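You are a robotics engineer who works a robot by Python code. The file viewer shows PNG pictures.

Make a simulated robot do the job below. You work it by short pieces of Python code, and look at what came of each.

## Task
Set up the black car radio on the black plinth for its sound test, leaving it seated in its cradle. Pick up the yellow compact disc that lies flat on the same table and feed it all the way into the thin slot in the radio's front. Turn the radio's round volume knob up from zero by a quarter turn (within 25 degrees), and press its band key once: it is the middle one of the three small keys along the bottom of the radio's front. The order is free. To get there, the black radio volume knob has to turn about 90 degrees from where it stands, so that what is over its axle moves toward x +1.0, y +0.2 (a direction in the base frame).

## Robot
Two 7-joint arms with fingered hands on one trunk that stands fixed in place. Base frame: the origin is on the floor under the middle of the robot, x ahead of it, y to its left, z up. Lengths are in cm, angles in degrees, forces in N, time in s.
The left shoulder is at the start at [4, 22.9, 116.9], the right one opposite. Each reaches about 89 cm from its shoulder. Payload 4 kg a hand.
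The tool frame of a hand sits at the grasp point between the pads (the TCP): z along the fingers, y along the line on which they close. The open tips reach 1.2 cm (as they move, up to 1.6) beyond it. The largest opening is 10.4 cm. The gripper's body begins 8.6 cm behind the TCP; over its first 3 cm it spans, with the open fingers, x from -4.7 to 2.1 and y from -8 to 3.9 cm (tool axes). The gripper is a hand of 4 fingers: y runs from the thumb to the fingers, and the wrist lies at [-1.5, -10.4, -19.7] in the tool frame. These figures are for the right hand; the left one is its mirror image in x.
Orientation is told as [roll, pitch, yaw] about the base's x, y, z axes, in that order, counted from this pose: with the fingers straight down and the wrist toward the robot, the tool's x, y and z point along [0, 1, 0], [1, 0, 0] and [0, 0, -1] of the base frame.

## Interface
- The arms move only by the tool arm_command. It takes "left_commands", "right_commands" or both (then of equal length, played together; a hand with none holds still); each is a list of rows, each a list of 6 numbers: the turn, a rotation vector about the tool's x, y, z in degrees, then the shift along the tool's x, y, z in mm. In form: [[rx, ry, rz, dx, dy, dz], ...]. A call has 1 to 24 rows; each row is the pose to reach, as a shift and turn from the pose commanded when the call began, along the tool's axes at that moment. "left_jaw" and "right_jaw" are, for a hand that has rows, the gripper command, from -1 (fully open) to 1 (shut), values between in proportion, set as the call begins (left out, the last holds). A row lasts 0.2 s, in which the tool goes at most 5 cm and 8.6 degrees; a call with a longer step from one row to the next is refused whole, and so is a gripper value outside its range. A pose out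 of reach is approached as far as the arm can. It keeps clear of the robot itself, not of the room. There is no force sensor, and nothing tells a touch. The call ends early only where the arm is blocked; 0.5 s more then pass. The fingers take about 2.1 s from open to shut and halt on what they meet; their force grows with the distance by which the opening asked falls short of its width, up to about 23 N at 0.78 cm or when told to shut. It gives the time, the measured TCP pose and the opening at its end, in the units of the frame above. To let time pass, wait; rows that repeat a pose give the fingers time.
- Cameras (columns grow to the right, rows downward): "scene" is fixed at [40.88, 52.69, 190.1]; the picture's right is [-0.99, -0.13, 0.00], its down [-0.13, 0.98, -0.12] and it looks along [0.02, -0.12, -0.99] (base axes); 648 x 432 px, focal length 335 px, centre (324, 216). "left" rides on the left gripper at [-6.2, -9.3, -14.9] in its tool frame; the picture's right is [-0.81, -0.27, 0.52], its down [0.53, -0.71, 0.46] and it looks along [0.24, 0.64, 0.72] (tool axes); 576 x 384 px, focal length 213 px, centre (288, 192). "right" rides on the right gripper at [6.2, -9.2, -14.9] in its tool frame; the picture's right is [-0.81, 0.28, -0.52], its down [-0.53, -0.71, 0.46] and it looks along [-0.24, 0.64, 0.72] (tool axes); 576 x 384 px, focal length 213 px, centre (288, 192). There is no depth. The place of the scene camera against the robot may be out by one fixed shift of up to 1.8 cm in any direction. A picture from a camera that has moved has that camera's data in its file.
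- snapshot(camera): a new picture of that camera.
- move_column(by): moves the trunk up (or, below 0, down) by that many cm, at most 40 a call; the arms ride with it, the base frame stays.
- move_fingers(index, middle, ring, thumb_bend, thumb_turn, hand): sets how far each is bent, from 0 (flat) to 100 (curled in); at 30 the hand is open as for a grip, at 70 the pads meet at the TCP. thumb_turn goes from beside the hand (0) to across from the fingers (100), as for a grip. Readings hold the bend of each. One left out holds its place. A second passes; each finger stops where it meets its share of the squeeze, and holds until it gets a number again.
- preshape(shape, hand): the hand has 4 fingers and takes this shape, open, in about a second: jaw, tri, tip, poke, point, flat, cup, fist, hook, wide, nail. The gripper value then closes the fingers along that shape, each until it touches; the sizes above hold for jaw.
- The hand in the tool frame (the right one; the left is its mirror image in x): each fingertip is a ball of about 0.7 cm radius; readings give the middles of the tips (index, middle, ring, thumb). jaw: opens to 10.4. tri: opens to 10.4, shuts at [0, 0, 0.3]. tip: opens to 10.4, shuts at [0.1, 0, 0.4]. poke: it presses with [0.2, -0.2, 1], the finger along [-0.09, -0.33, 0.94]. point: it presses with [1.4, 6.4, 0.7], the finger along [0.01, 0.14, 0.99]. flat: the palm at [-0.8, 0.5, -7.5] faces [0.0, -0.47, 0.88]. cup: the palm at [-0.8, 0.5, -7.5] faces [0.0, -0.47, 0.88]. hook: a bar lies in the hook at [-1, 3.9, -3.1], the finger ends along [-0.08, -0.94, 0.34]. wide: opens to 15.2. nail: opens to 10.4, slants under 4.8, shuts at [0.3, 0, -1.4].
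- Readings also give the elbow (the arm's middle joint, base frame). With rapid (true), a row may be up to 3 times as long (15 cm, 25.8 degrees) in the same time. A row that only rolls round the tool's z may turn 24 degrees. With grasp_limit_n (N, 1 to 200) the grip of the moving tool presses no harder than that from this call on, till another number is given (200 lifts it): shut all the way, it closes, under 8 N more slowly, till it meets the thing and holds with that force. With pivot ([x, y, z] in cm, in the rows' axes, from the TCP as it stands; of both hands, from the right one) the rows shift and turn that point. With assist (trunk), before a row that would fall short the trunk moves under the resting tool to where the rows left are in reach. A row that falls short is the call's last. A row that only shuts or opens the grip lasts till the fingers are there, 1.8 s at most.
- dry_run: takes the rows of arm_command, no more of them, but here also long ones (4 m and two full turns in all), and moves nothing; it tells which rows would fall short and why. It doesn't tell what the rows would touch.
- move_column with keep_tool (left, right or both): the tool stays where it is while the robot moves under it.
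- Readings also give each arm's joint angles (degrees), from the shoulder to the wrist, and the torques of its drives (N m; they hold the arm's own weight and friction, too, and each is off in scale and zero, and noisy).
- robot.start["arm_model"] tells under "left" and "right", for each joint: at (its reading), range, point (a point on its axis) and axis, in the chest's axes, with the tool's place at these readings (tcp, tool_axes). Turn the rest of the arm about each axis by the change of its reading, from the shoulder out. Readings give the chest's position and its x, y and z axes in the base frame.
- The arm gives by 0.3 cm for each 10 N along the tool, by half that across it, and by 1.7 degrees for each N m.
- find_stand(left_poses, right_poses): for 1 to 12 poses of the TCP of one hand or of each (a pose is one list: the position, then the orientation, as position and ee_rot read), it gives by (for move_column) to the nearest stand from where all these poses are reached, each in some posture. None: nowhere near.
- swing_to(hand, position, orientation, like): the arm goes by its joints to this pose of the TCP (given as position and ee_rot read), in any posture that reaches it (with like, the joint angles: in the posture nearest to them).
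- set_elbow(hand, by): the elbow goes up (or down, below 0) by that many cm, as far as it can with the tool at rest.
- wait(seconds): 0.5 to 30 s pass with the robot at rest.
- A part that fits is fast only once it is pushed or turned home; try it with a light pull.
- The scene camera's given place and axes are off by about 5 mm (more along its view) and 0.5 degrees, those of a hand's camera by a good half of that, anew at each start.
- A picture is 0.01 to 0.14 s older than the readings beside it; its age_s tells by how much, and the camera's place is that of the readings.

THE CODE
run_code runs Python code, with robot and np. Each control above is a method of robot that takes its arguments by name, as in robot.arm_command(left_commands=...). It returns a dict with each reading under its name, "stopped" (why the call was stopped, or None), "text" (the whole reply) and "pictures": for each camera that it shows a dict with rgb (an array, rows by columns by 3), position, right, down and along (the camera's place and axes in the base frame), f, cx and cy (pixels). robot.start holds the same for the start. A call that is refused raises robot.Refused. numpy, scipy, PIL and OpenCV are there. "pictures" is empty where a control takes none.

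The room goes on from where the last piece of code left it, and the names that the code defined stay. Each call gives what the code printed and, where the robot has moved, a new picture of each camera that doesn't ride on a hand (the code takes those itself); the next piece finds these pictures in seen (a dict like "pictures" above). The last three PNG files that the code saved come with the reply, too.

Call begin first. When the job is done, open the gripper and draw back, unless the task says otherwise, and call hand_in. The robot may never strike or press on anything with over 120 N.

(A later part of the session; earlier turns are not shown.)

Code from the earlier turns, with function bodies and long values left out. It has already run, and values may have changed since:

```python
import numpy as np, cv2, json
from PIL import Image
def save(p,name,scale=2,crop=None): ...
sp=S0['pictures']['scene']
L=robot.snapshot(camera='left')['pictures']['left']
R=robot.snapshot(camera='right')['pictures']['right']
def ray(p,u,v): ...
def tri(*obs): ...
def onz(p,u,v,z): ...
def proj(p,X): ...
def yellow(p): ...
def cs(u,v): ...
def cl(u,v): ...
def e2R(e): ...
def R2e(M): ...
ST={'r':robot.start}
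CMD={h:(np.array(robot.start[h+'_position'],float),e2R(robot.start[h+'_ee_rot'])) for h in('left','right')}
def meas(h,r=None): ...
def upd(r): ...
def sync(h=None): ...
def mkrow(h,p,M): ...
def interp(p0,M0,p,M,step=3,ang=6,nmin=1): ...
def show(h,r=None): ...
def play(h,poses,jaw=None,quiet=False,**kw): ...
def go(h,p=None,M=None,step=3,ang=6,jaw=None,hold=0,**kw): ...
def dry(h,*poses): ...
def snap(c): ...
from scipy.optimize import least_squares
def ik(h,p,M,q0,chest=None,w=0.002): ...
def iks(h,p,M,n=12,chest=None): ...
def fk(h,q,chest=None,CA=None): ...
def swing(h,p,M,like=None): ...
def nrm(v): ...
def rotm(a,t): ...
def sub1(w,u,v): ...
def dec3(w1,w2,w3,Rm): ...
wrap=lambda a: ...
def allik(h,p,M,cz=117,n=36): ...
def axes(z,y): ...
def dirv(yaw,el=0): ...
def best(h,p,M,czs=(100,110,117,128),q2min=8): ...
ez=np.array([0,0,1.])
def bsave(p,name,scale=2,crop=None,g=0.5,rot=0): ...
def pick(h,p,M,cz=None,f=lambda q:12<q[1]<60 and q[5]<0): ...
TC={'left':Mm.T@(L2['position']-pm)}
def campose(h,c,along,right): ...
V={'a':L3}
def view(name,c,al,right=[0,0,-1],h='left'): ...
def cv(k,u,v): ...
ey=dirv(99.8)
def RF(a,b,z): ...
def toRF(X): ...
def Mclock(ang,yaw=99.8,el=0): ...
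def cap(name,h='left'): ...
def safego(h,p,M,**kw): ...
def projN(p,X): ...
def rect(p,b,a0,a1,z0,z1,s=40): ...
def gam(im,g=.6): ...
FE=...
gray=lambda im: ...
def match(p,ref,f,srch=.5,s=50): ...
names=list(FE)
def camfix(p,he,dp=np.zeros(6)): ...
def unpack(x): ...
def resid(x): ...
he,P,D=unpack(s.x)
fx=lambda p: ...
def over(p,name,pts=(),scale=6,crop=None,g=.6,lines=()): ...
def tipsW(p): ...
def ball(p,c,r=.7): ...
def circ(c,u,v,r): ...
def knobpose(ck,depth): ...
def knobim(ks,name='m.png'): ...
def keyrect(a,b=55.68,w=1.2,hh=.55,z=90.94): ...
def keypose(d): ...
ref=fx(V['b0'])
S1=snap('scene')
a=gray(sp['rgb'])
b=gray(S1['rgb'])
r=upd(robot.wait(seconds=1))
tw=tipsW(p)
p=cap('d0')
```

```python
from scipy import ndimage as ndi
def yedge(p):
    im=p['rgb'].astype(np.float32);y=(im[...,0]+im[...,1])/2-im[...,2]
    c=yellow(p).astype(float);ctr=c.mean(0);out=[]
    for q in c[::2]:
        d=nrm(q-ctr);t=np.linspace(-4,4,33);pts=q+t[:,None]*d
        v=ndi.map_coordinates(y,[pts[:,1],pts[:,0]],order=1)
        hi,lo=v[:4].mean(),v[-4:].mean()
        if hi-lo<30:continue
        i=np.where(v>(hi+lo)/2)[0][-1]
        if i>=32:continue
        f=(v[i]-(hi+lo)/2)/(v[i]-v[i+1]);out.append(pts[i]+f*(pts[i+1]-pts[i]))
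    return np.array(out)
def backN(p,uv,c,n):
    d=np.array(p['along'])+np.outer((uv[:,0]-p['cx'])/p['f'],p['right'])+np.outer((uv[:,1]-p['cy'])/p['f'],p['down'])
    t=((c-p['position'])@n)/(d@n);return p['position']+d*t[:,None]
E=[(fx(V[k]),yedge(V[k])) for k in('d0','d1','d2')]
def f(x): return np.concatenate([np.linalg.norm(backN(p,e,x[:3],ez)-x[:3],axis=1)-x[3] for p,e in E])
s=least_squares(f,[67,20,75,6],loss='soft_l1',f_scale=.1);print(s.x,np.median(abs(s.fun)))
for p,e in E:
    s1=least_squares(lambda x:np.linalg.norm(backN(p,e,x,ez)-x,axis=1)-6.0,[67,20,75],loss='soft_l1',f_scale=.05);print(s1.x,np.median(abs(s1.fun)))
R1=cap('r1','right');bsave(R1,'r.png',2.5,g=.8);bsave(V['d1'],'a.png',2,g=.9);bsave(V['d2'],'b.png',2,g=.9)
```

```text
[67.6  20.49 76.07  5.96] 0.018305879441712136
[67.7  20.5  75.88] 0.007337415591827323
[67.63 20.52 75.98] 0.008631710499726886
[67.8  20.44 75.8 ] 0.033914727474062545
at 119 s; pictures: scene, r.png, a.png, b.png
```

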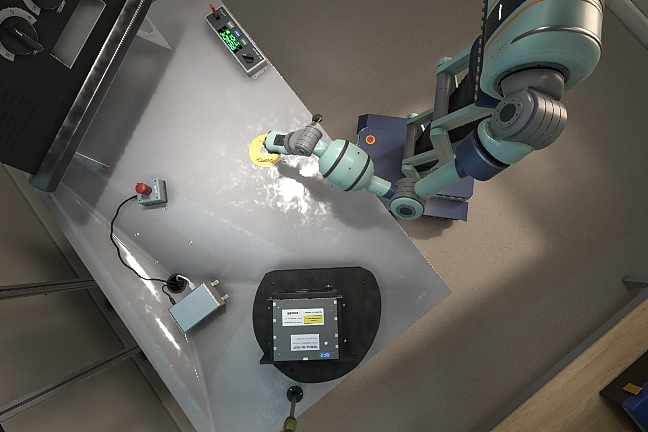

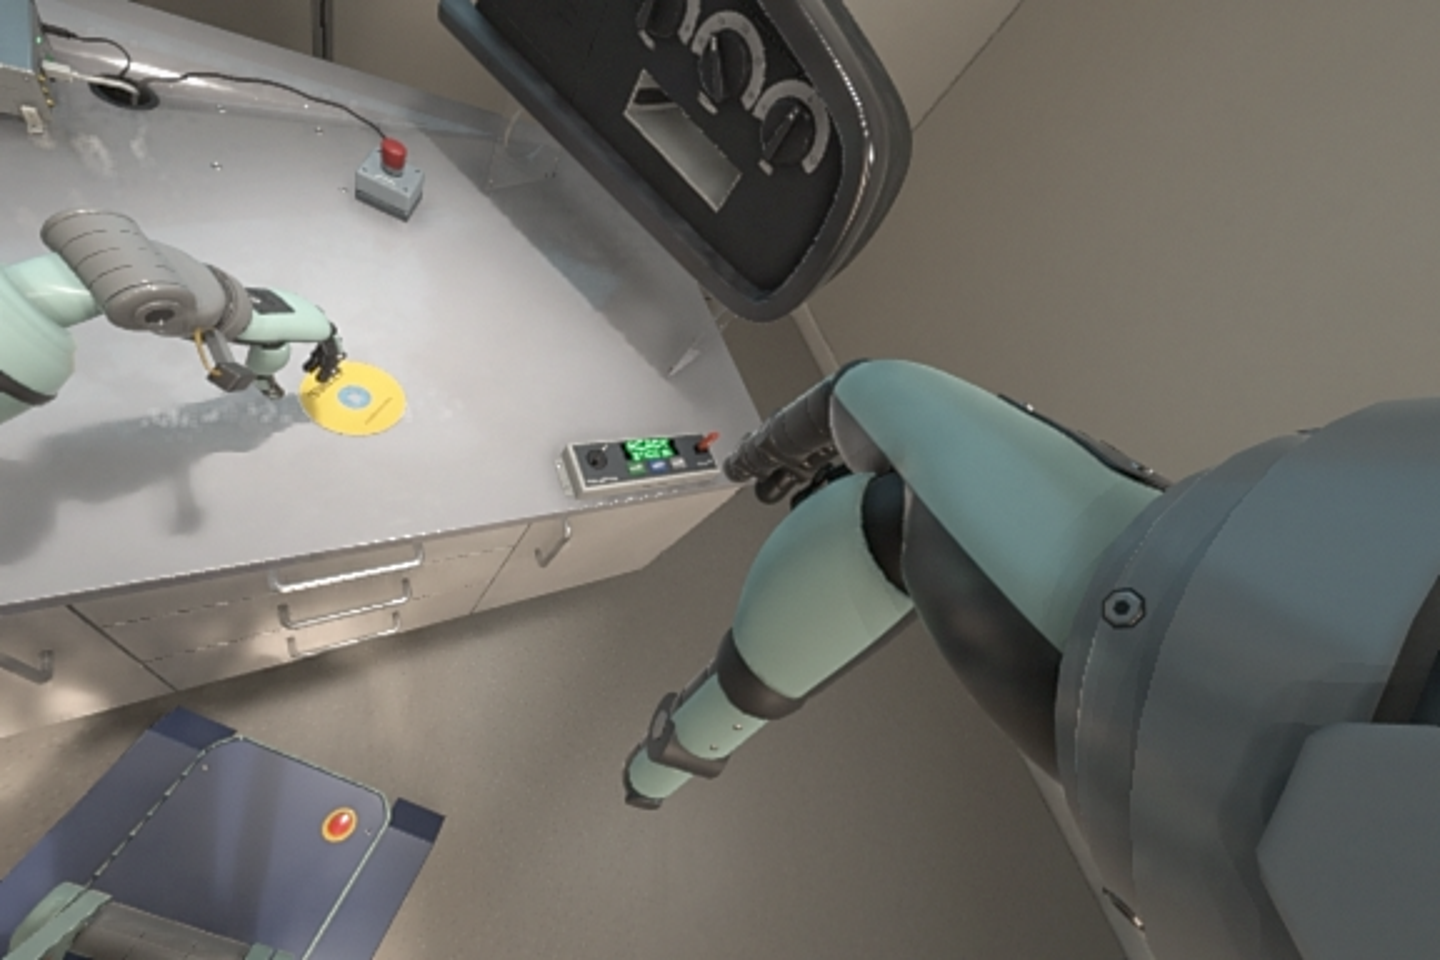

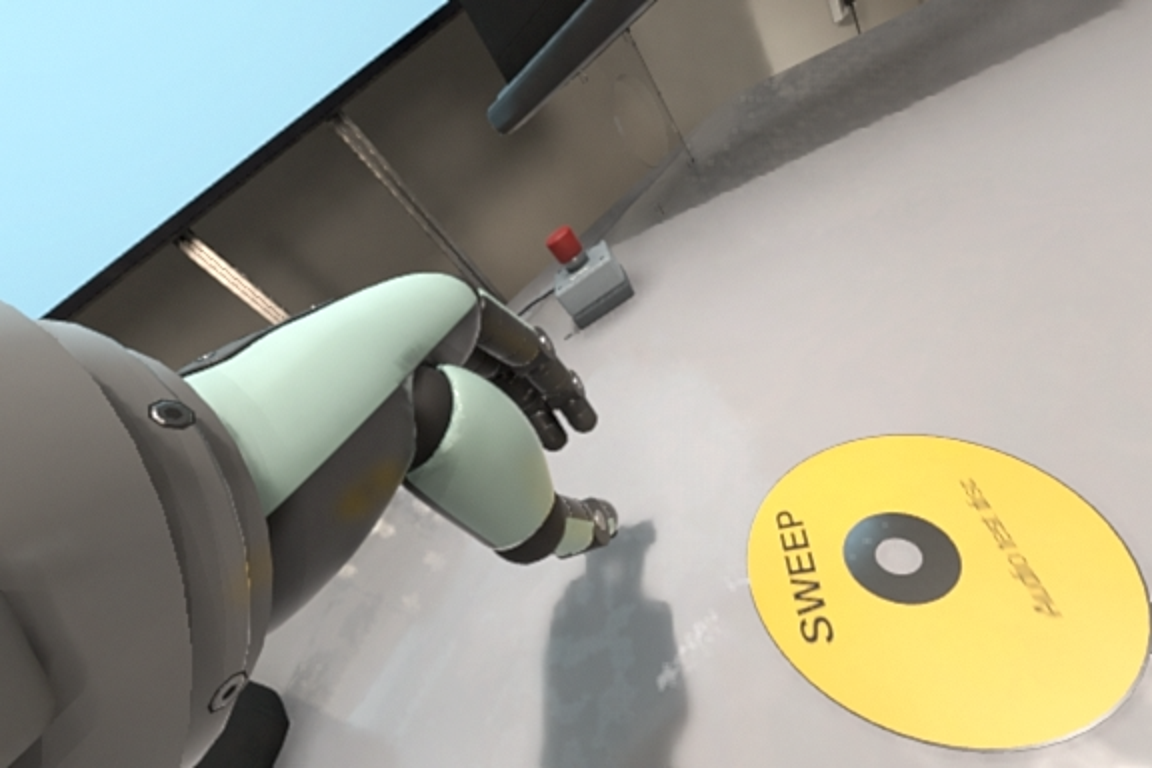

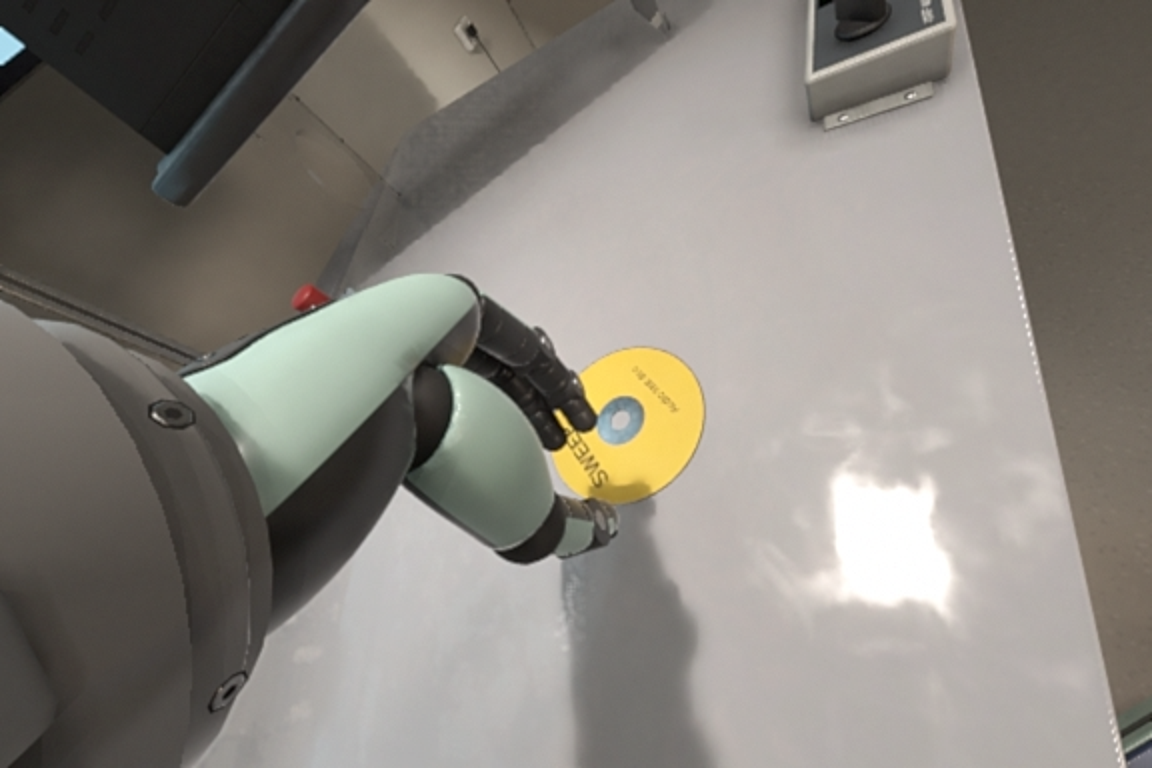

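```python
p=fx(V['d2'])
A=onz(p,966/2,2/2,75.9);B=onz(p,1124/2,755/2,75.9);print(A,B)
et=nrm(B-A);en=np.array([et[1],-et[0],0]);print(et,en,np.degrees(np.arctan2(en[1],en[0])),A@en,B@en)
for uv in[(0,606),(300,555),(530,517)]:
    X=onz(R1,uv[0]/2.5,uv[1]/2.5,75.9);print(X,X@en,X@et)
for uv in[(949/2,197/2),(846/2,767/2)]:
    X=onz(fx(L),*uv,75.9);print(X,X@en,X@et)
for n,a,b in[('h1L',(346,527),(278,587)),('h1R',(449,496),(420,562)),('h2L',(330,550),(287,626)),('door',(152,607),(47,679))]:
    X,res=tri((R,a[0]/2,a[1]/2),(R1,b[0]/2.5,b[1]/2.5));print(n,X,res,'n',X@en,'t',X@et)
DC=np.array([67.63,20.5,76.0]);print(DC@en,DC@et)
def camclear(h,q,cz):
    c=np.array(ST['r']['chest position']);c[2]=cz
    P,M,pts=fk(h,q,c);cam=P+M@(TC['left']*([1,1,1] if h=='left' else [-1,1,1]))
    a=nrm(pts[4]-pts[5]);d=cam-pts[5];return np.round([d@a,np.linalg.norm(d-a*(d@a))],1)
def best2(h,p,M,czs=(95,105,117,128)):
    for cz in czs:
        o=sorted([x for x in allik(h,p,M,cz) if 12<x[1][1]<75 and x[1][5]<0],key=lambda x:-x[0])
        if o:x=o[0];print('  ',cz,round(x[0]),np.round(x[1]),'el',np.round(x[2]),'wr',np.round(x[3]),'cam',camclear(h,x[1],cz))
E0=(A@en+B@en)/2
for t in(-35,-20,-5):
  for yaw in(20,45):
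    for s in(1,-1):
        p=(E0-2.5)*en+t*et+76*ez;print(t,p,yaw,'thumb below' if s>0 else 'thumb up');best2('left',p,axes(dirv(yaw),[0,0,s]))
```

```text
[ 76.39 -18.78  75.9 ] [44.47 13.58 75.9 ]
[-0.7   0.71  0.  ] [0.71 0.7  0.  ] 44.6166431189226 41.18821056971362 41.18821056971362
[31.4  26.32 75.9 ] 40.8343517969807 -3.320202038295112
[46.2  11.45 75.9 ] 40.92803761432779 -24.29750470814016
[64.56 -7.23 75.9 ] 40.87786015602924 -50.49261103720774
[ 67.01 -10.04  75.9 ] 40.64593948874694 -54.213962349213666
[18.08 39.7  75.9 ] 40.75109028764082 15.557536122804681
h1L [44.22 13.11 66.85] [0.06, 0.06] n 40.67805444355089 t -21.726398187733984
h1R [55.26  2.01 65.99] [0.1, 0.1] n 40.75296417704254 t -37.38167532294816
h2L [44.19 13.4  47.51] [0.13, 0.13] n 40.87093639011651 t -21.496478357609096
door [28.37 28.95 49.93] [0.06, 0.06] n 40.52808806473043 t 0.6766899758904881
62.53890261983979 -32.908244546104186
-35 [52.12  2.26 76.  ] 20 thumb below
   95 22 [ 32.  12. -76.  98. -94. -93.  83.] el [24. 27. 66.] wr [33. -3. 66.] cam [-7.3  5.7]
-35 [52.12  2.26 76.  ] 20 thumb up
-35 [52.12  2.26 76.  ] 45 thumb below
-35 [52.12  2.26 76.  ] 45 thumb up
-20 [41.59 12.94 76.  ] 20 thumb below
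   95 22 [ -11.   16.  -44.  122. -122.  -64.   93.] el [ 1. 31. 62.] wr [23.  8. 66.] cam [-9.1  1.7]
   105 38 [  -9.   17.  -47.  104. -126.  -77.  107.] el [ 2. 31. 72.] wr [23.  8. 66.] cam [-8.9  2.5]
   117 20 [  -0.   14.  -56.   74. -122.  -95.  122.] el [ 7. 29. 83.] wr [23.  8. 66.] cam [-7.3  5.6]
-20 [41.59 12.94 76.  ] 20 thumb up
   95 1 [ 102.   14. -119.  143.   49. -112.  -30.] el [ 39.  29. 100.] wr [24.  5. 86.] cam [6.9 6.1]
   105 10 [   4.   13.  -52.  134.  -41. -103. -124.] el [ 9. 28. 71.] wr [24.  5. 86.] cam [6.2 6.8]
   117 27 [  -7.   13.  -48.  117.  -46.  -81. -112.] el [ 3. 29. 83.] wr [24.  5. 86.] cam [5.8 7.2]
   128 38 [ -2.  15. -55.  96. -47. -73. -92.] el [ 6. 30. 94.] wr [24.  5. 86.] cam [6.1 6.9]
-20 [41.59 12.94 76.  ] 45 thumb below
   95 16 [  11.   14.  -63.  110. -115.  -99.   67.] el [13. 28. 62.] wr [27.  0. 66.] cam [-5.7  7.3]
   105 7 [  10.   13.  -65.   92. -114. -108.   83.] el [12. 28. 71.] wr [27.  0. 66.] cam [-5.7  7.2]
-20 [41.59 12.94 76.  ] 45 thumb up
-5 [31.05 23.61 76.  ] 20 thumb below
   95 8 [  -8.   52.  -66.  136. -117.  -97.   92.] el [ 3. 48. 71.] wr [12. 18. 66.] cam [-7.3  5.6]
   105 28 [ -28.   35.  -42.  116. -128.  -86.  115.] el [-7. 41. 78.] wr [12. 18. 66.] cam [-8.2  4.2]
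   117 24 [ -25.   20.  -34.   87. -136.  -91.  136.] el [-7. 33. 86.] wr [12. 18. 66.] cam [-6.8  6.2]
   128 4 [  -8.   13.  -50.   47. -124. -111.  149.] el [ 3. 29. 94.] wr [12. 18. 66.] cam [-3.8  8.4]
-5 [31.05 23.61 76.  ] 20 thumb up
   117 12 [  4.  47. -78. 132. -40. -96. -80.] el [ 8. 46. 92.] wr [13. 15. 86.] cam [8.5 3.6]
   128 34 [-23.  30. -46. 110. -55. -66. -86.] el [-5. 38. 99.] wr [13. 15. 86.] cam [5.4 7.5]
-5 [31.05 23.61 76.  ] 45 thumb below
   95 14 [ -26.   18.  -39.  130. -130.  -83.   86.] el [-7. 32. 64.] wr [16. 11. 66.] cam [-8.1  4.3]
   105 21 [ -24.   18.  -39.  111. -130.  -94.   99.] el [-6. 32. 74.] wr [16. 11. 66.] cam [-7.7  5.1]
   117 9 [ -17.   12.  -40.   82. -127. -106.  116.] el [-3. 28. 84.] wr [16. 11. 66.] cam [-6.4  6.6]
-5 [31.05 23.61 76.  ] 45 thumb up
   105 1 [ -15.   12.  -45.  143.  -61. -109. -118.] el [-2. 28. 72.] wr [18.  9. 86.] cam [7.1 5.9]
   117 19 [-20.  16. -42. 125. -56. -94. -97.] el [-5. 31. 85.] wr [18.  9. 86.] cam [7.8 4.9]
   128 34 [-20.  13. -39. 103. -57. -81. -83.] el [-4. 29. 95.] wr [18.  9. 86.] cam [7.2 5.8]
at 119 s; pictures: none, as the robot has not moved
```

```python
print('k3',camclear('left',[4.4,34.4,-2.4,106.2,-30.0,-88.3,-51.8],128),'k4',camclear('left',[18.4,37.5,-11.2,95.7,-15.2,-100.4,-83.1],128),'knob end',camclear('left',[-7.8,20.9,16.4,106.1,-36.8,-65.5,-54.2],128))
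for yaw in(60,70,80,90,100):
  for b in (42,53):
    for s in(1,-1):
        c=RF(56.45,b+4,94.3);p=c-4*dirv(yaw);print(yaw,b,'below' if s>0 else 'up',end='');best2('left',p,axes(dirv(yaw),[0,0,s]),(128,))
for t in(-20,-14,-8):
  for yaw in(15,30):
    for s in(1,-1):
        p=38.5*en+t*et+76*ez;M=axes(dirv(yaw),[0,0,s])
        r=robot.find_stand(left_poses=[list(map(float,np.r_[x,R2e(M)])) for x in(p,p-6*dirv(yaw))]);print(t,yaw,s,r['text'])
```

```text
k3 [7.3 5.7] k4 [8.7 3.1] knob end [5.  7.8]
60 42 below   128 37 [  -5.   14.    3.   81. -122.  -73.  124.] el [ 5. 32. 95.] wr [35. 35. 84.] cam [-8.6  3.4]
60 42 up   128 29 [  -2.   17.    7.  115.  -26.  -83. -126.] el [ 7. 33. 95.] wr [ 37.  34. 105.] cam [4.6 8. ]
60 53 below   128 39 [  -6.   27.    3.   73. -112.  -74.  133.] el [ 5. 39. 97.] wr [33. 46. 84.] cam [-8.1  4.4]
60 53 up   128 35 [-10.  61.  -9. 109.   3. -78. -89.] el [  5.  53. 111.] wr [ 35.  44. 105.] cam [6.7 6.3]
70 42 below   128 34 [   1.   14.   -1.   76. -118.  -81.  115.] el [ 8. 31. 95.] wr [38. 33. 84.] cam [-8.5  3.6]
70 42 up   128 24 [   5.   17.    2.  109.  -32.  -91. -117.] el [11. 33. 95.] wr [ 41.  32. 105.] cam [6.1 6.9]
70 53 below   128 40 [   1.   17.   14.   69. -123.  -71.  128.] el [ 9. 33. 95.] wr [36. 44. 84.] cam [-8.5  3.7]
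70 53 up   128 37 [   4.   17.   20.  104.  -26.  -78. -130.] el [10. 34. 96.] wr [ 39.  43. 105.] cam [3.7 8.4]
80 42 below   128 25 [   8.   13.   -3.   68. -115.  -90.  109.] el [13. 30. 95.] wr [42. 32. 84.] cam [-8.1  4.5]
80 42 up   128 18 [  88.   52. -129.  101.   43.  -92.  -34.] el [ 28.  49. 125.] wr [ 45.  31. 105.] cam [6.3 6.8]
80 53 below   128 35 [   8.   16.   10.   63. -118.  -80.  120.] el [13. 33. 96.] wr [40. 43. 84.] cam [-8.5  3.7]
80 53 up   128 30 [  10.   18.   16.   97.  -32.  -85. -121.] el [14. 34. 96.] wr [ 43.  42. 105.] cam [5.3 7.6]
90 42 below   128 12 [  16.   15.  -13.   58. -106. -103.  104.] el [17. 31. 97.] wr [46. 31. 84.] cam [-6.9  6.1]
90 42 up   128 20 [  86.   49. -124.   92.   51.  -95.  -33.] el [ 30.  47. 124.] wr [ 49.  31. 105.] cam [6.4 6.7]
90 53 below   128 27 [  16.   16.    9.   53. -117.  -88.  115.] el [17. 33. 97.] wr [44. 42. 84.] cam [-8.1  4.5]
90 53 up   128 26 [  80.   62. -115.   88.   41.  -89.  -45.] el [ 24.  52. 123.] wr [ 47.  42. 105.] cam [6.9 6.2]
100 42 below   128 2 [  26.   15.  -20.   44.  -98. -113.  103.] el [23. 31. 99.] wr [50. 31. 84.] cam [-5.7  7.3]
100 42 up   128 16 [  82.   45. -118.   82.   56.  -99.  -34.] el [ 31.  46. 123.] wr [ 53.  32. 105.] cam [6.6 6.4]
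100 53 below   128 21 [  28.   12.   20.   37. -127.  -94.  117.] el [23. 31. 99.] wr [49. 42. 84.] cam [-7.5  5.3]
100 53 up   128 23 [  76.   57. -110.   78.   46.  -92.  -45.] el [ 26.  50. 122.] wr [ 52.  43. 105.] cam [7.1 5.8]
solution.py:74: UserWarning: Gimbal lock detected. Setting third angle to zero since it is not possible to uniquely determine all angles.
-20 15 1 by: None
-20 15 -1 by: None
-20 30 1 by: None
-20 30 -1 by: -20.0
-14 15 1 by: None
-14 15 -1 by: None
-14 30 1 by: None
-14 30 -1 by: -20.0
-8 15 1 by: None
-8 15 -1 by: None
-8 30 1 by: None
-8 30 -1 by: None
at 119 s; pictures: scene
```

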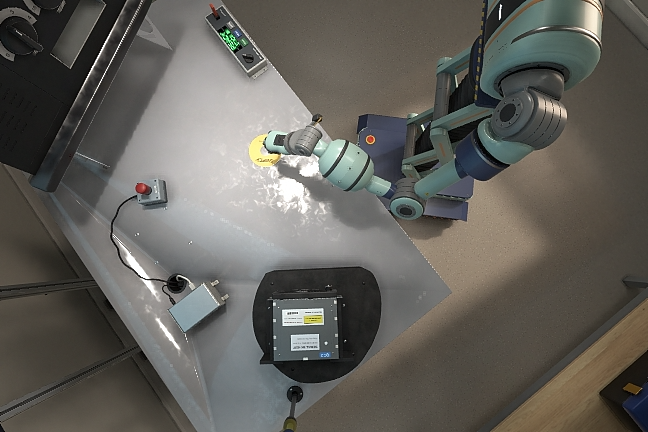

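```python
import warnings,time;warnings.filterwarnings('ignore')
t0=time.time()
for h in('left','right'):
  for s in(1,-1):
    print(h,'thumb below' if s>0 else 'thumb up')
    for t in((-40,-30,-20,-10,0,10,20) if h=='left' else(-42,-35,-28)):
        row=[]
        for yaw in((-5,10,25,45,70) if h=='left' else(25,45,70,90)):
            p=38.5*en+t*et+76*ez;M=axes(dirv(yaw),[0,0,s])
            r=robot.find_stand(**{h+'_poses':[list(map(float,np.r_[x,R2e(M)])) for x in(p,p-3*dirv(yaw))]});row.append((yaw,r['by']))
        print('  ',t,row,round(time.time()-t0))
```

```text
left thumb below
   -40 [(-5, None), (10, None), (25, None), (45, None), (70, None)] 1
   -30 [(-5, None), (10, None), (25, None), (45, None), (70, None)] 1
   -20 [(-5, None), (10, None), (25, None), (45, None), (70, None)] 2
   -10 [(-5, None), (10, None), (25, None), (45, None), (70, None)] 3
   0 [(-5, -10.0), (10, None), (25, None), (45, None), (70, None)] 4
   10 [(-5, -20.0), (10, -20.0), (25, -10.0), (45, None), (70, None)] 4
   20 [(-5, -20.0), (10, -20.0), (25, -20.0), (45, -10.0), (70, None)] 5
left thumb up
   -40 [(-5, -10.0), (10, -10.0), (25, -20.0), (45, -30.0), (70, None)] 6
   -30 [(-5, 0.0), (10, 0.0), (25, -10.0), (45, -20.0), (70, -30.0)] 6
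   -20 [(-5, -10.0), (10, -20.0), (25, -10.0), (45, -10.0), (70, -20.0)] 7
   -10 [(-5, -10.0), (10, None), (25, -20.0), (45, -10.0), (70, -10.0)] 8
   0 [(-5, 0.0), (10, 0.0), (25, -10.0), (45, None), (70, -20.0)] 8
   10 [(-5, 0.0), (10, 0.0), (25, 0.0), (45, -10.0), (70, None)] 9
   20 [(-5, 0.0), (10, 0.0), (25, 0.0), (45, 0.0), (70, 0.0)] 10
right thumb below
   -42 [(25, -30.0), (45, -30.0), (70, -40.0), (90, -40.0)] 10
   -35 [(25, -40.0), (45, -30.0), (70, -40.0), (90, -40.0)] 11
   -28 [(25, None), (45, -30.0), (70, -30.0), (90, -40.0)] 11
right thumb up
   -42 [(25, -10.0), (45, -10.0), (70, -20.0), (90, -30.0)] 12
   -35 [(25, -10.0), (45, -10.0), (70, -10.0), (90, -20.0)] 12
   -28 [(25, 0.0), (45, 0.0), (70, -10.0), (90, -10.0)] 13
at 119 s; pictures: scene
```

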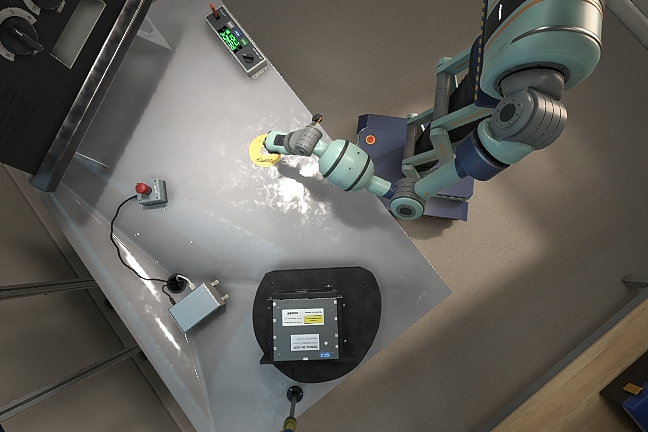

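```python
for t in(-34,-30,-25,-20):
  for yaw in(0,10,20):
    c=42.3*en+t*et+76*ez;p=c-4.1*dirv(yaw);M=axes(dirv(yaw),[0,0,-1])
    print('t',t,'yaw',yaw,p,'n',round(p@en,1))
    for cz in(118,128):
        o=sorted([x for x in allik('left',p,M,cz,72) if 12<x[1][1]<80 and x[1][5]<0],key=lambda x:-x[0])
        if o:x=o[0];print('  ',cz,round(x[0]),np.round(x[1]),'el',np.round(x[2]),'wr',np.round(x[3]),'cam',camclear('left',x[1],cz))
    d=robot.dry_run(left_commands=[mkrow('left',p+8*ez-5*dirv(yaw),M),mkrow('left',p-4*dirv(yaw),M),mkrow('left',p,M)]);print('    ',d['text'].split('\n')[0][:250])
```

```text
t -34 yaw 0 [49.89  5.51 76.  ] n 39.4
   118 37 [   9.   16.  -54.  107.  -29.  -70. -118.] el [12. 30. 85.] wr [30.  4. 86.] cam [4.  8.3]
   128 43 [ 33.  20. -92.  88. -23. -70. -80.] el [ 23.  32. 100.] wr [30.  4. 86.] cam [6. 7.]
     every row is in reach
t -34 yaw 10 [49.95  4.8  76.  ] n 38.9
   118 33 [  17.   13.  -63.  102.  -31.  -82. -105.] el [16. 28. 86.] wr [31. -0. 86.] cam [6.4 6.7]
   128 37 [ 31.  14. -89.  82. -22. -77. -77.] el [23. 28. 99.] wr [31. -0. 86.] cam [6.9 6.1]
     every row is in reach
t -34 yaw 20 [50.14  4.11 76.  ] n 38.6
     every row is in reach
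t -30 yaw 0 [47.08  8.36 76.  ] n 39.4
   118 31 [  -4.   14.  -43.  113.  -33.  -63. -128.] el [ 5. 29. 84.] wr [27.  7. 86.] cam [2.4 8.9]
   128 48 [ 21.  25. -80.  94. -31. -67. -87.] el [17. 35. 98.] wr [27.  7. 86.] cam [5.5 7.4]
     every row is in reach
t -30 yaw 10 [47.14  7.64 76.  ] n 38.9
   118 36 [   5.   14.  -54.  108.  -37.  -77. -113.] el [10. 29. 84.] wr [28.  3. 86.] cam [5.3 7.5]
   128 41 [ 18.  18. -74.  89. -33. -74. -86.] el [16. 31. 96.] wr [28.  3. 86.] cam [6.4 6.7]
     every row is in reach
t -30 yaw 20 [47.33  6.95 76.  ] n 38.6
   118 23 [ 17.  13. -66. 102. -33. -92. -97.] el [16. 28. 85.] wr [29. -1. 86.] cam [7.7 5.1]
   128 31 [ 24.  12. -81.  83. -28. -84. -77.] el [20. 27. 97.] wr [29. -1. 86.] cam [7.6 5.2]
     every row is in reach
t -25 yaw 0 [43.57 11.91 76.  ] n 39.4
   118 24 [ 32.  37. -92. 120. -23. -83. -86.] el [21. 41. 93.] wr [24. 10. 86.] cam [7.4 5.5]
   128 44 [  6.  28. -65. 100. -38. -61. -95.] el [ 9. 37. 97.] wr [24. 10. 86.] cam [4.4 8.1]
     left hand would fall short: row 2 (row 2: the arm would meet the robot's body; short by 1.8 cm and 0.0 degrees; another posture of the arm reaches the last pose; with assist the robot looks for a place from which the rows are in reach)
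t -25 yaw 10 [43.63 11.2  76.  ] n 38.9
   118 28 [ -10.   12.  -42.  116.  -42.  -69. -121.] el [ 2. 28. 84.] wr [24.  6. 86.] cam [3.6 8.5]
   128 44 [  7.  22. -66.  96. -39. -71. -90.] el [11. 33. 95.] wr [24.  6. 86.] cam [5.9 7.1]
     left hand would fall short: row 2 (row 2: the arm would meet the robot's body; short by 1.4 cm and 0.0 degrees; another posture of the arm reaches the last pose; with assist the robot looks for a place from which the rows are in reach)
t -25 yaw 20 [43.82 10.51 76.  ] n 38.6
   118 28 [   3.   14.  -56.  110.  -41.  -87. -105.] el [ 9. 29. 84.] wr [26.  2. 86.] cam [6.8 6.3]
   128 37 [  6.  14. -62.  91. -43. -77. -89.] el [10. 29. 94.] wr [26.  2. 86.] cam [6.6 6.4]
     every row is in reach
t -20 yaw 0 [40.06 15.47 76.  ] n 39.4
   118 19 [ 20.  44. -84. 125. -29. -80. -89.] el [15. 45. 93.] wr [20. 14. 86.] cam [6.9 6.1]
   128 39 [ -5.  32. -56. 105. -43. -56. -97.] el [ 4. 39. 97.] wr [20. 14. 86.] cam [3.7 8.4]
     left hand would fall short: row 2, 3 (row 2: the arm would meet the robot's body; short by 7.4 cm and 0.0 degrees; the last pose is in reach with the trunk moved by -10.0 cm; with assist the robot looks for a place from which the rows are in reach)
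t -20 yaw 10 [40.12 14.76 76.  ] n 38.9
   118 22 [ -20.   14.  -36.  122.  -43.  -63. -124.] el [-4. 29. 85.] wr [21. 10. 86.] cam [2.8 8.8]
   128 42 [  2.  28. -65. 102. -42. -70. -89.] el [ 7. 37. 96.] wr [21. 10. 86.] cam [5.9 7.1]
     left hand would fall short: row 2, 3 (row 2: the arm would meet the robot's body; short by 7.1 cm and 0.0 degrees; the last pose is in reach with the trunk moved by -5.0 cm; with assist the robot looks for a place from which the rows are in reach)
t -20 yaw 20 [40.3  14.07 76.  ] n 38.6
   118 27 [ -12.   13.  -44.  117.  -48.  -77. -113.] el [ 0. 29. 84.] wr [22.  6. 86.] cam [5.3 7.6]
   128 40 [ -2.  19. -57.  98. -46. -75. -90.] el [ 6. 32. 95.] wr [22.  6. 86.] cam [6.4 6.7]
     left hand would fall short: row 2, 3 (row 2: the arm would meet the robot's body; short by 2.7 cm and 0.0 degrees; another posture of the arm reaches the last pose; with assist the robot looks for a place from which the rows are in reach)
at 119 s; pictures: scene
```

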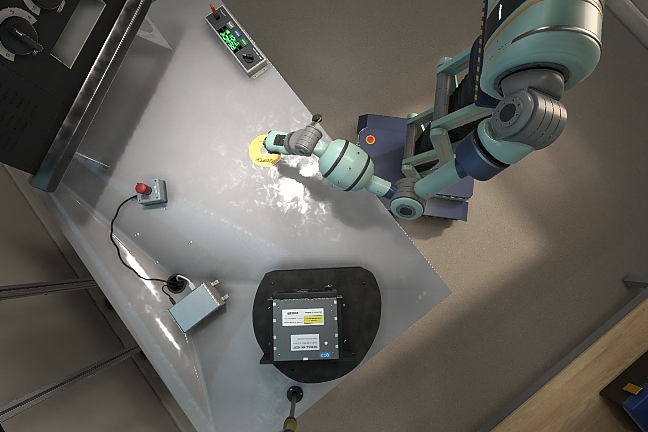

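```python
Md=e2R([0,0,0])
PP=DC+3.2*en
safego('left',PP+5*ez,Md,step=2,jaw=0.8)
dry('left',(PP+1*ez,Md),(PP+1*ez-10*en,Md),(PP+1*ez-20.5*en,Md))
go('left',PP+1.6*ez,step=.8,hold=1)
p=cap('s0');print(tipsW(p),ST['r']['left_joint torques'])
for z in(1.3,1.1,0.9):
    go('left',PP+z*ez,step=.2,quiet=True);p=cap('s1');print(z,p['tcp'][0],[round(t[2],2) for t in tipsW(p)],ST['r']['left_joint torques'])
bsave(p,'a.png',2,g=.9)
```

```text
left t 120.2 pos [69.75, 22.67, 80.81] rot [-0.1, 0.1, -0.1] w 0.97 q [37.5, 13.5, -23.0, 60.1, 15.1, -55.4, 14.9] elbow [27.02, 29.86, 103.02] chest [1.77, -0.02, 128.0] stopped None
  err [-0.16 -0.08 -0.19] 0.17
every row is in reach
left fingertips at the last pose, as now bent (base frame): [[56.6, 7.4, 76.6], [56.6, 9.2, 76.6], [54.6, 10.8, 82.5], [54.0, 8.3, 76.7]]
left t 121.5 pos [70.05, 22.76, 77.8] rot [0.0, 0.0, -0.1] w 0.93 q [38.3, 11.9, -23.3, 52.6, 14.9, -49.2, 13.8] elbow [27.11, 28.76, 102.97] chest [1.77, -0.02, 128.0] stopped None
  err [0.14 0.01 0.2 ] 0.1
[array([71.36, 21.85, 77.37]), array([71.34, 23.74, 77.43]), array([69.35, 25.29, 83.27]), array([68.73, 22.79, 77.46])] [17.08, 2.34, 2.52, 6.17, -0.07, 0.64, 0.04]
1.3 [70.03 22.9  77.43] [np.float64(77.0), np.float64(77.06), np.float64(82.9), np.float64(77.09)] [16.77, 2.4, 2.14, 5.83, -0.1, 0.46, 0.01]
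1.1 [70.02 22.91 77.41] [np.float64(77.09), np.float64(77.04), np.float64(82.89), np.float64(77.13)] [16.07, 1.4, 1.54, 4.55, -0.01, 0.46, 0.02]
0.9 [70.05 22.89 77.38] [np.float64(77.02), np.float64(77.01), np.float64(82.85), np.float64(77.1)] [14.05, 1.09, 1.42, 3.9, 0.11, 0.21, 0.01]
at 126 s; pictures: scene, a.png
```

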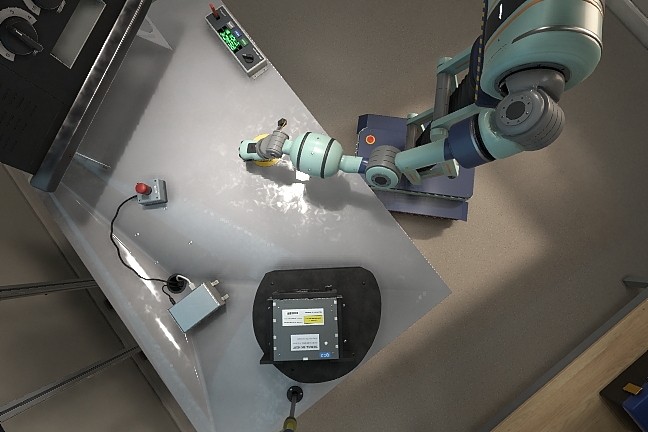

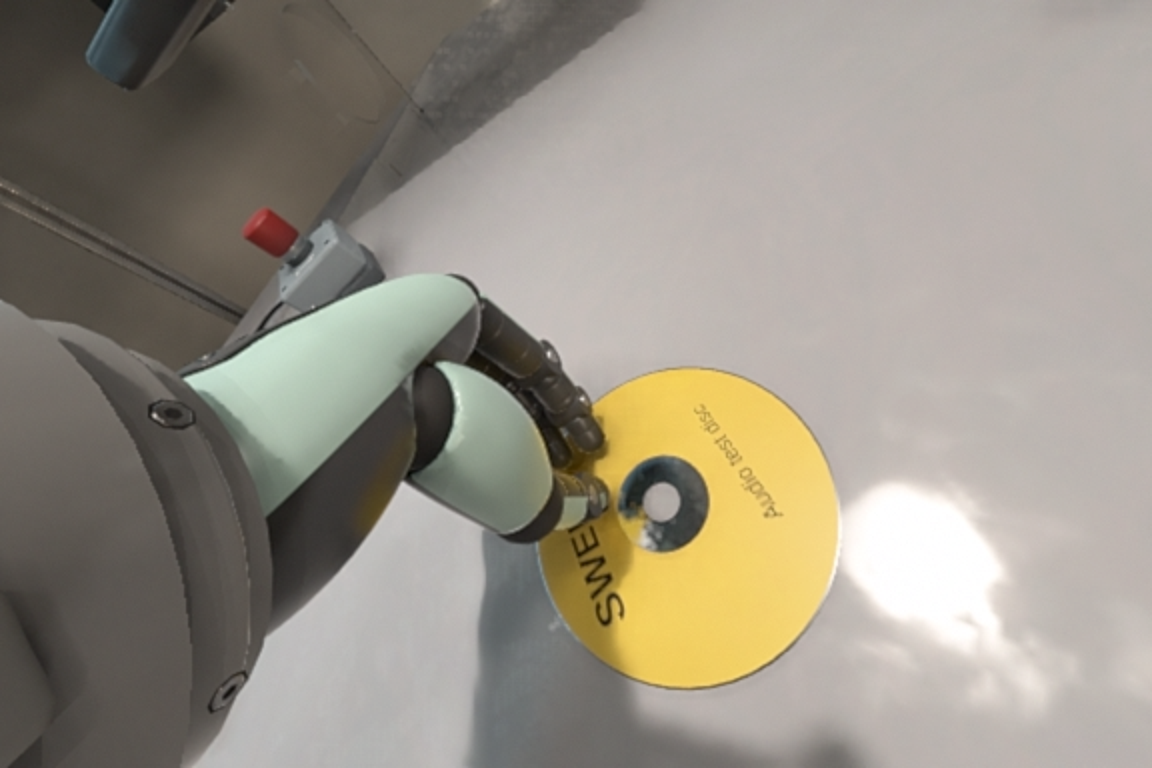

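```python
def fitdisc(p,z=None,x0=None,h='left'):
    q=fx(p) if h=='left' else p;e=yedge(p)
    if z is None: f=lambda x:np.linalg.norm(backN(q,e,x,ez)-x,axis=1)-5.97
    else: f=lambda x:np.linalg.norm(backN(q,e,np.r_[x[:2],z],ez)-np.r_[x[:2],z],axis=1)-5.97
    x=np.array(x0 if x0 is not None else backN(q,e,76*ez,ez).mean(0))
    for sc in(.5,.15,.04): s=least_squares(f,x,loss='cauchy',f_scale=sc);x=s.x
    return x,float(np.mean(abs(s.fun)<.06))
print(fitdisc(V['s1']))
go('left',CMD['left'][0]-3*en,step=.6,hold=1)
p=cap('s2');x,g=fitdisc(p);print(x,g,x@en,x@et,ST['r']['left_joint torques'])
bsave(p,'a.png',2,g=.9)
```

```text
(array([67.53, 20.31, 75.97]), 0.7867298578199052)
left t 127.6 pos [67.89, 20.7, 77.41] rot [-0.1, -0.3, 0.1] w 1.08 q [34.0, 11.5, -23.6, 59.5, 11.5, -51.5, 17.5] elbow [25.05, 28.27, 101.66] chest [1.72, -0.09, 128.07] stopped None
  err [0.12 0.06 0.51] 0.33
[65.43 18.51 76.05] 0.8308457711442786 59.57671779454414 -32.78043694808318 [11.98, 1.39, 1.38, 3.61, 0.15, -0.33, -0.04]
at 128 s; pictures: scene, a.png
```

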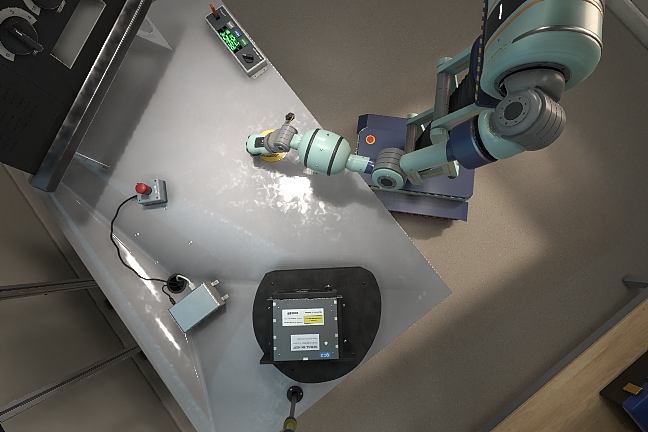

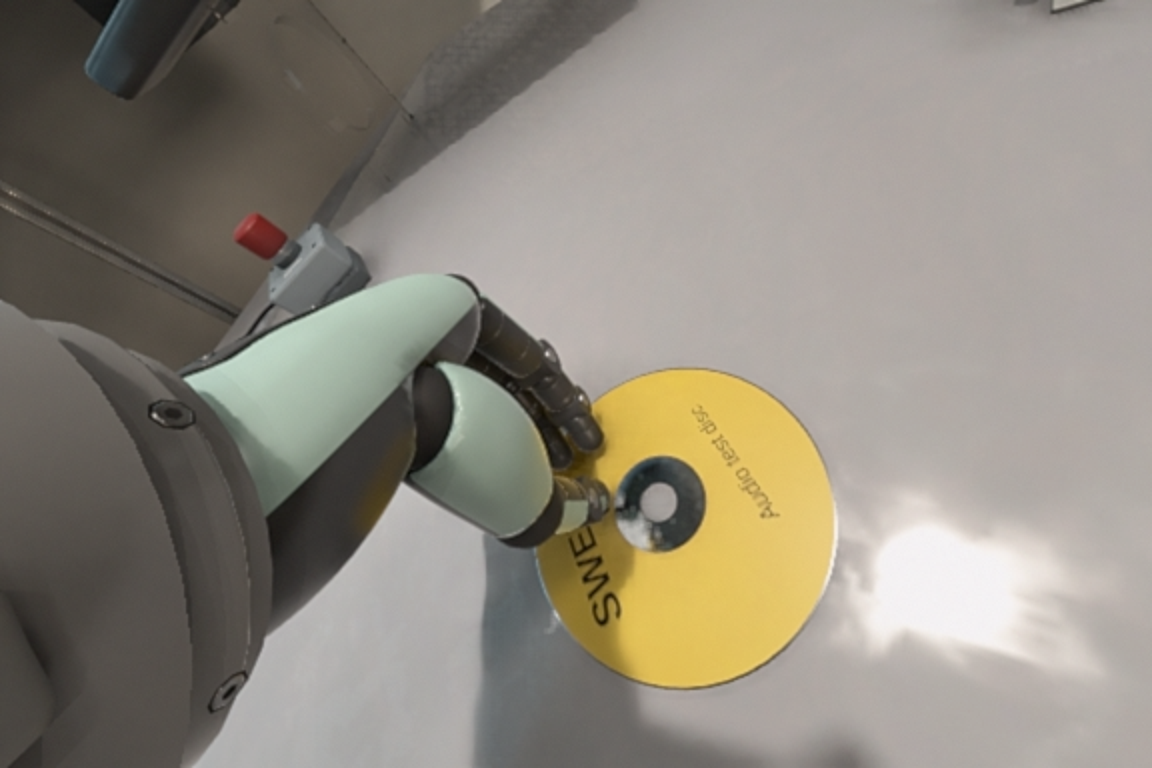

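```python
go('left',CMD['left'][0]-7.5*en+0.08*ez,step=.8,hold=1)
p=cap('s3');x,g=fitdisc(p);print(x,g,x@en,x@et,ST['r']['left_joint torques'])
go('left',CMD['left'][0]-7*en,step=.8,hold=1)
p=cap('s4');x,g=fitdisc(p);print(x,g,x@en,x@et,ST['r']['left_joint torques'])
over(fx(p),'a.png',[x],2.5,g=.9,lines=[circ(x,en,et,6),np.array([41*en+t*et+75.9*ez for t in(-50,-40,-30,-22)])])
```

```text
left t 130.8 pos [62.45, 15.5, 77.38] rot [0.1, -0.1, 0.1] w 1.0 q [26.4, 12.9, -30.2, 75.4, 6.0, -59.1, 29.2] elbow [21.35, 29.15, 98.58] chest [1.65, 0.05, 128.0] stopped None
  err [0.02 0.13 0.4 ] 0.17
[62.05 14.4  75.98] 0.9090909090909091 54.27904781500864 -33.331887869717974 [11.55, 0.11, 1.93, 4.5, 0.0, 0.04, 0.02]
left t 133.9 pos [57.52, 10.32, 77.26] rot [0.0, -0.1, 0.1] w 1.23 q [22.1, 13.1, -37.1, 84.9, 0.8, -64.5, 38.8] elbow [18.92, 28.8, 97.19] chest [1.61, 0.06, 128.01] stopped None
  err [ 0.07 -0.14  0.28] 0.14
[57.37  9.66 76.03] 0.9202898550724637 47.622256074983014 -33.42077821763453 [8.28, -0.01, 0.99, 3.3, 0.26, -0.25, -0.05]
at 134 s; pictures: scene, a.png
```

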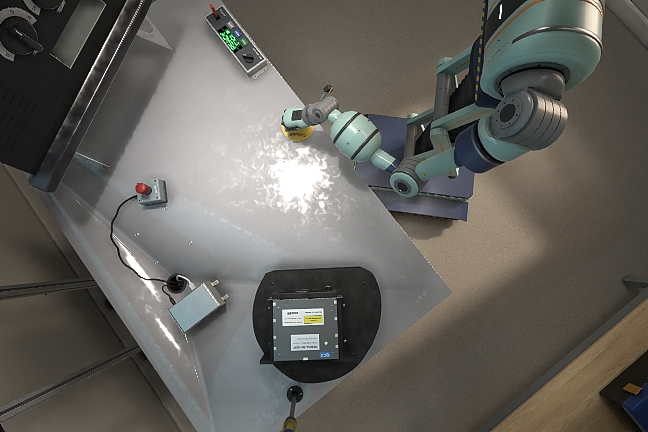

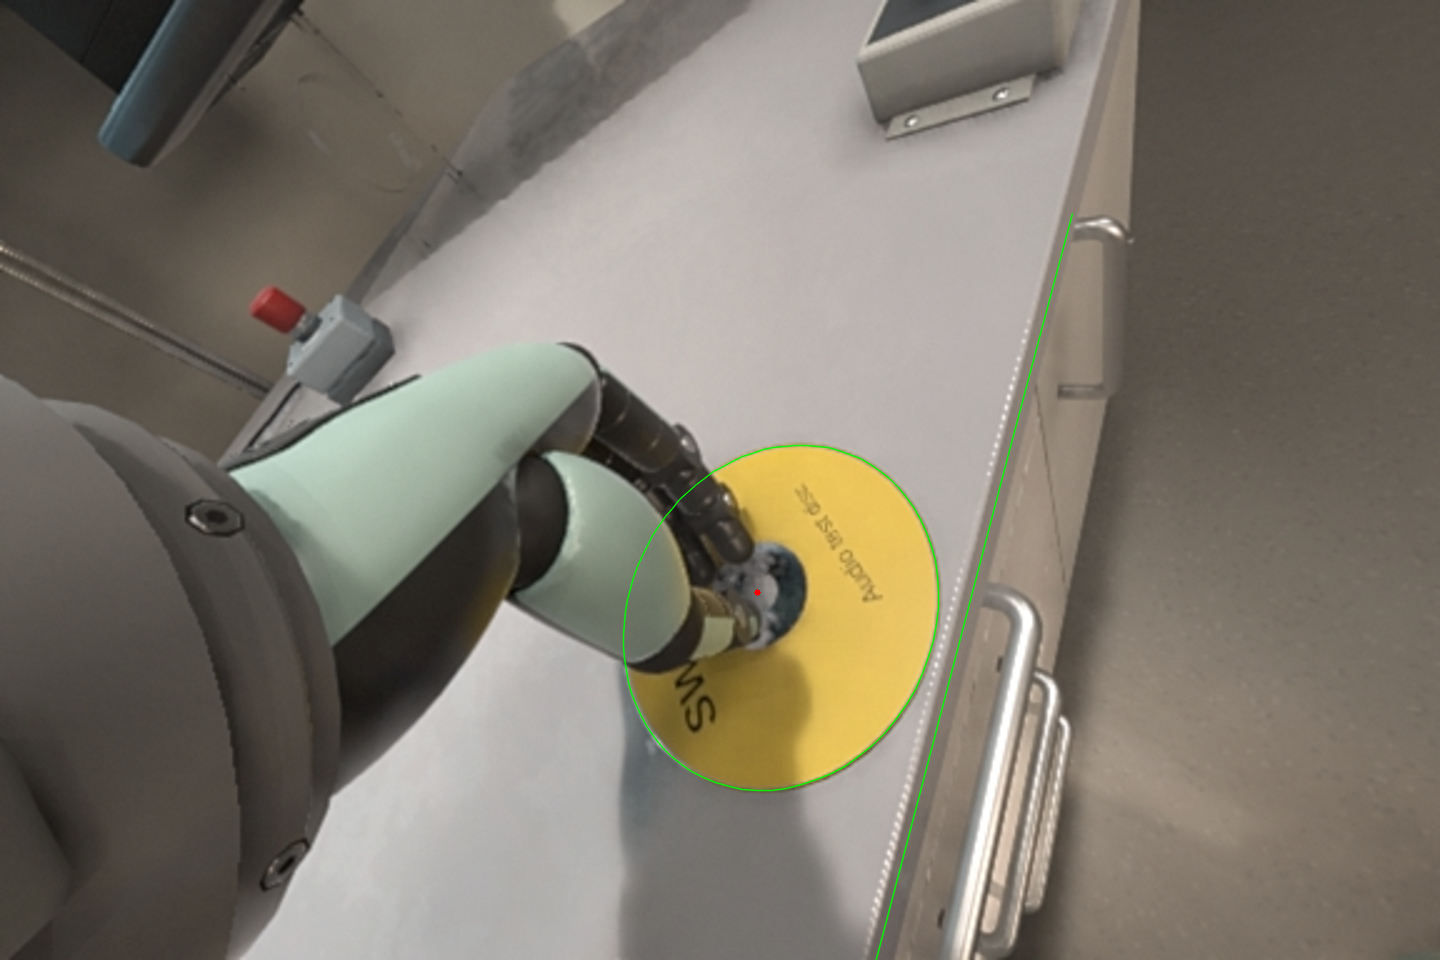

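```python
q=fx(V['s4'])
for uv in[(1030,315),(988,475),(915,755),(868,940)]:
    X=onz(q,uv[0]/2.5,uv[1]/2.5,75.9);print(X@en,X@et)
go('left',CMD['left'][0]+1.5*ez,step=.5,quiet=True)
p=cap('s5');x,g=fitdisc(p);print(x,g,x@en,x@et)
PP=np.r_[x[:2],0]+3.6*en
go('left',PP+78.3*ez,step=1.5,quiet=True)
go('left',PP+76.9*ez,step=.4,hold=1)
go('left',CMD['left'][0]-3.2*en,step=.4,hold=1)
p=cap('s6');x,g=fitdisc(p);print(x,g,x@en,x@et,ST['r']['left_joint torques'])
over(fx(p),'a.png',[x],2.5,g=.9,lines=[circ(x,en,et,6),np.array([41.3*en+t*et+75.9*ez for t in(-50,-40,-30,-22)])])
```

```text
41.42172594485001 -45.31080061897832
41.37842280252855 -39.039328768080736
41.30863737868771 -30.63846621243773
41.246664680668715 -26.35634186589299
[57.3   9.62 76.04] 0.9064748201438849 47.53900559944947 -33.398199071510106
left t 137.8 pos [59.82, 12.18, 77.36] rot [-0.3, -0.2, -0.1] w 1.13 q [24.8, 13.4, -35.7, 80.5, 3.5, -61.9, 36.2] elbow [20.44, 29.0, 98.13] chest [1.63, 0.03, 128.15] stopped None
  err [-0.04  0.04  0.46] 0.37
left t 140.1 pos [57.79, 9.97, 77.44] rot [-0.3, -0.2, 0.0] w 1.02 q [22.3, 12.2, -36.7, 84.2, 0.3, -64.4, 38.4] elbow [19.1, 28.4, 97.31] chest [1.63, -0.08, 127.99] stopped None
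  err [0.21 0.07 0.54] 0.36
[55.92  8.05 75.96] 0.9190751445086706 45.45444901512477 -33.54679834913351 [9.18, -0.54, 1.22, 3.91, 0.11, -0.15, -0.06]
at 141 s; pictures: scene, a.png
```

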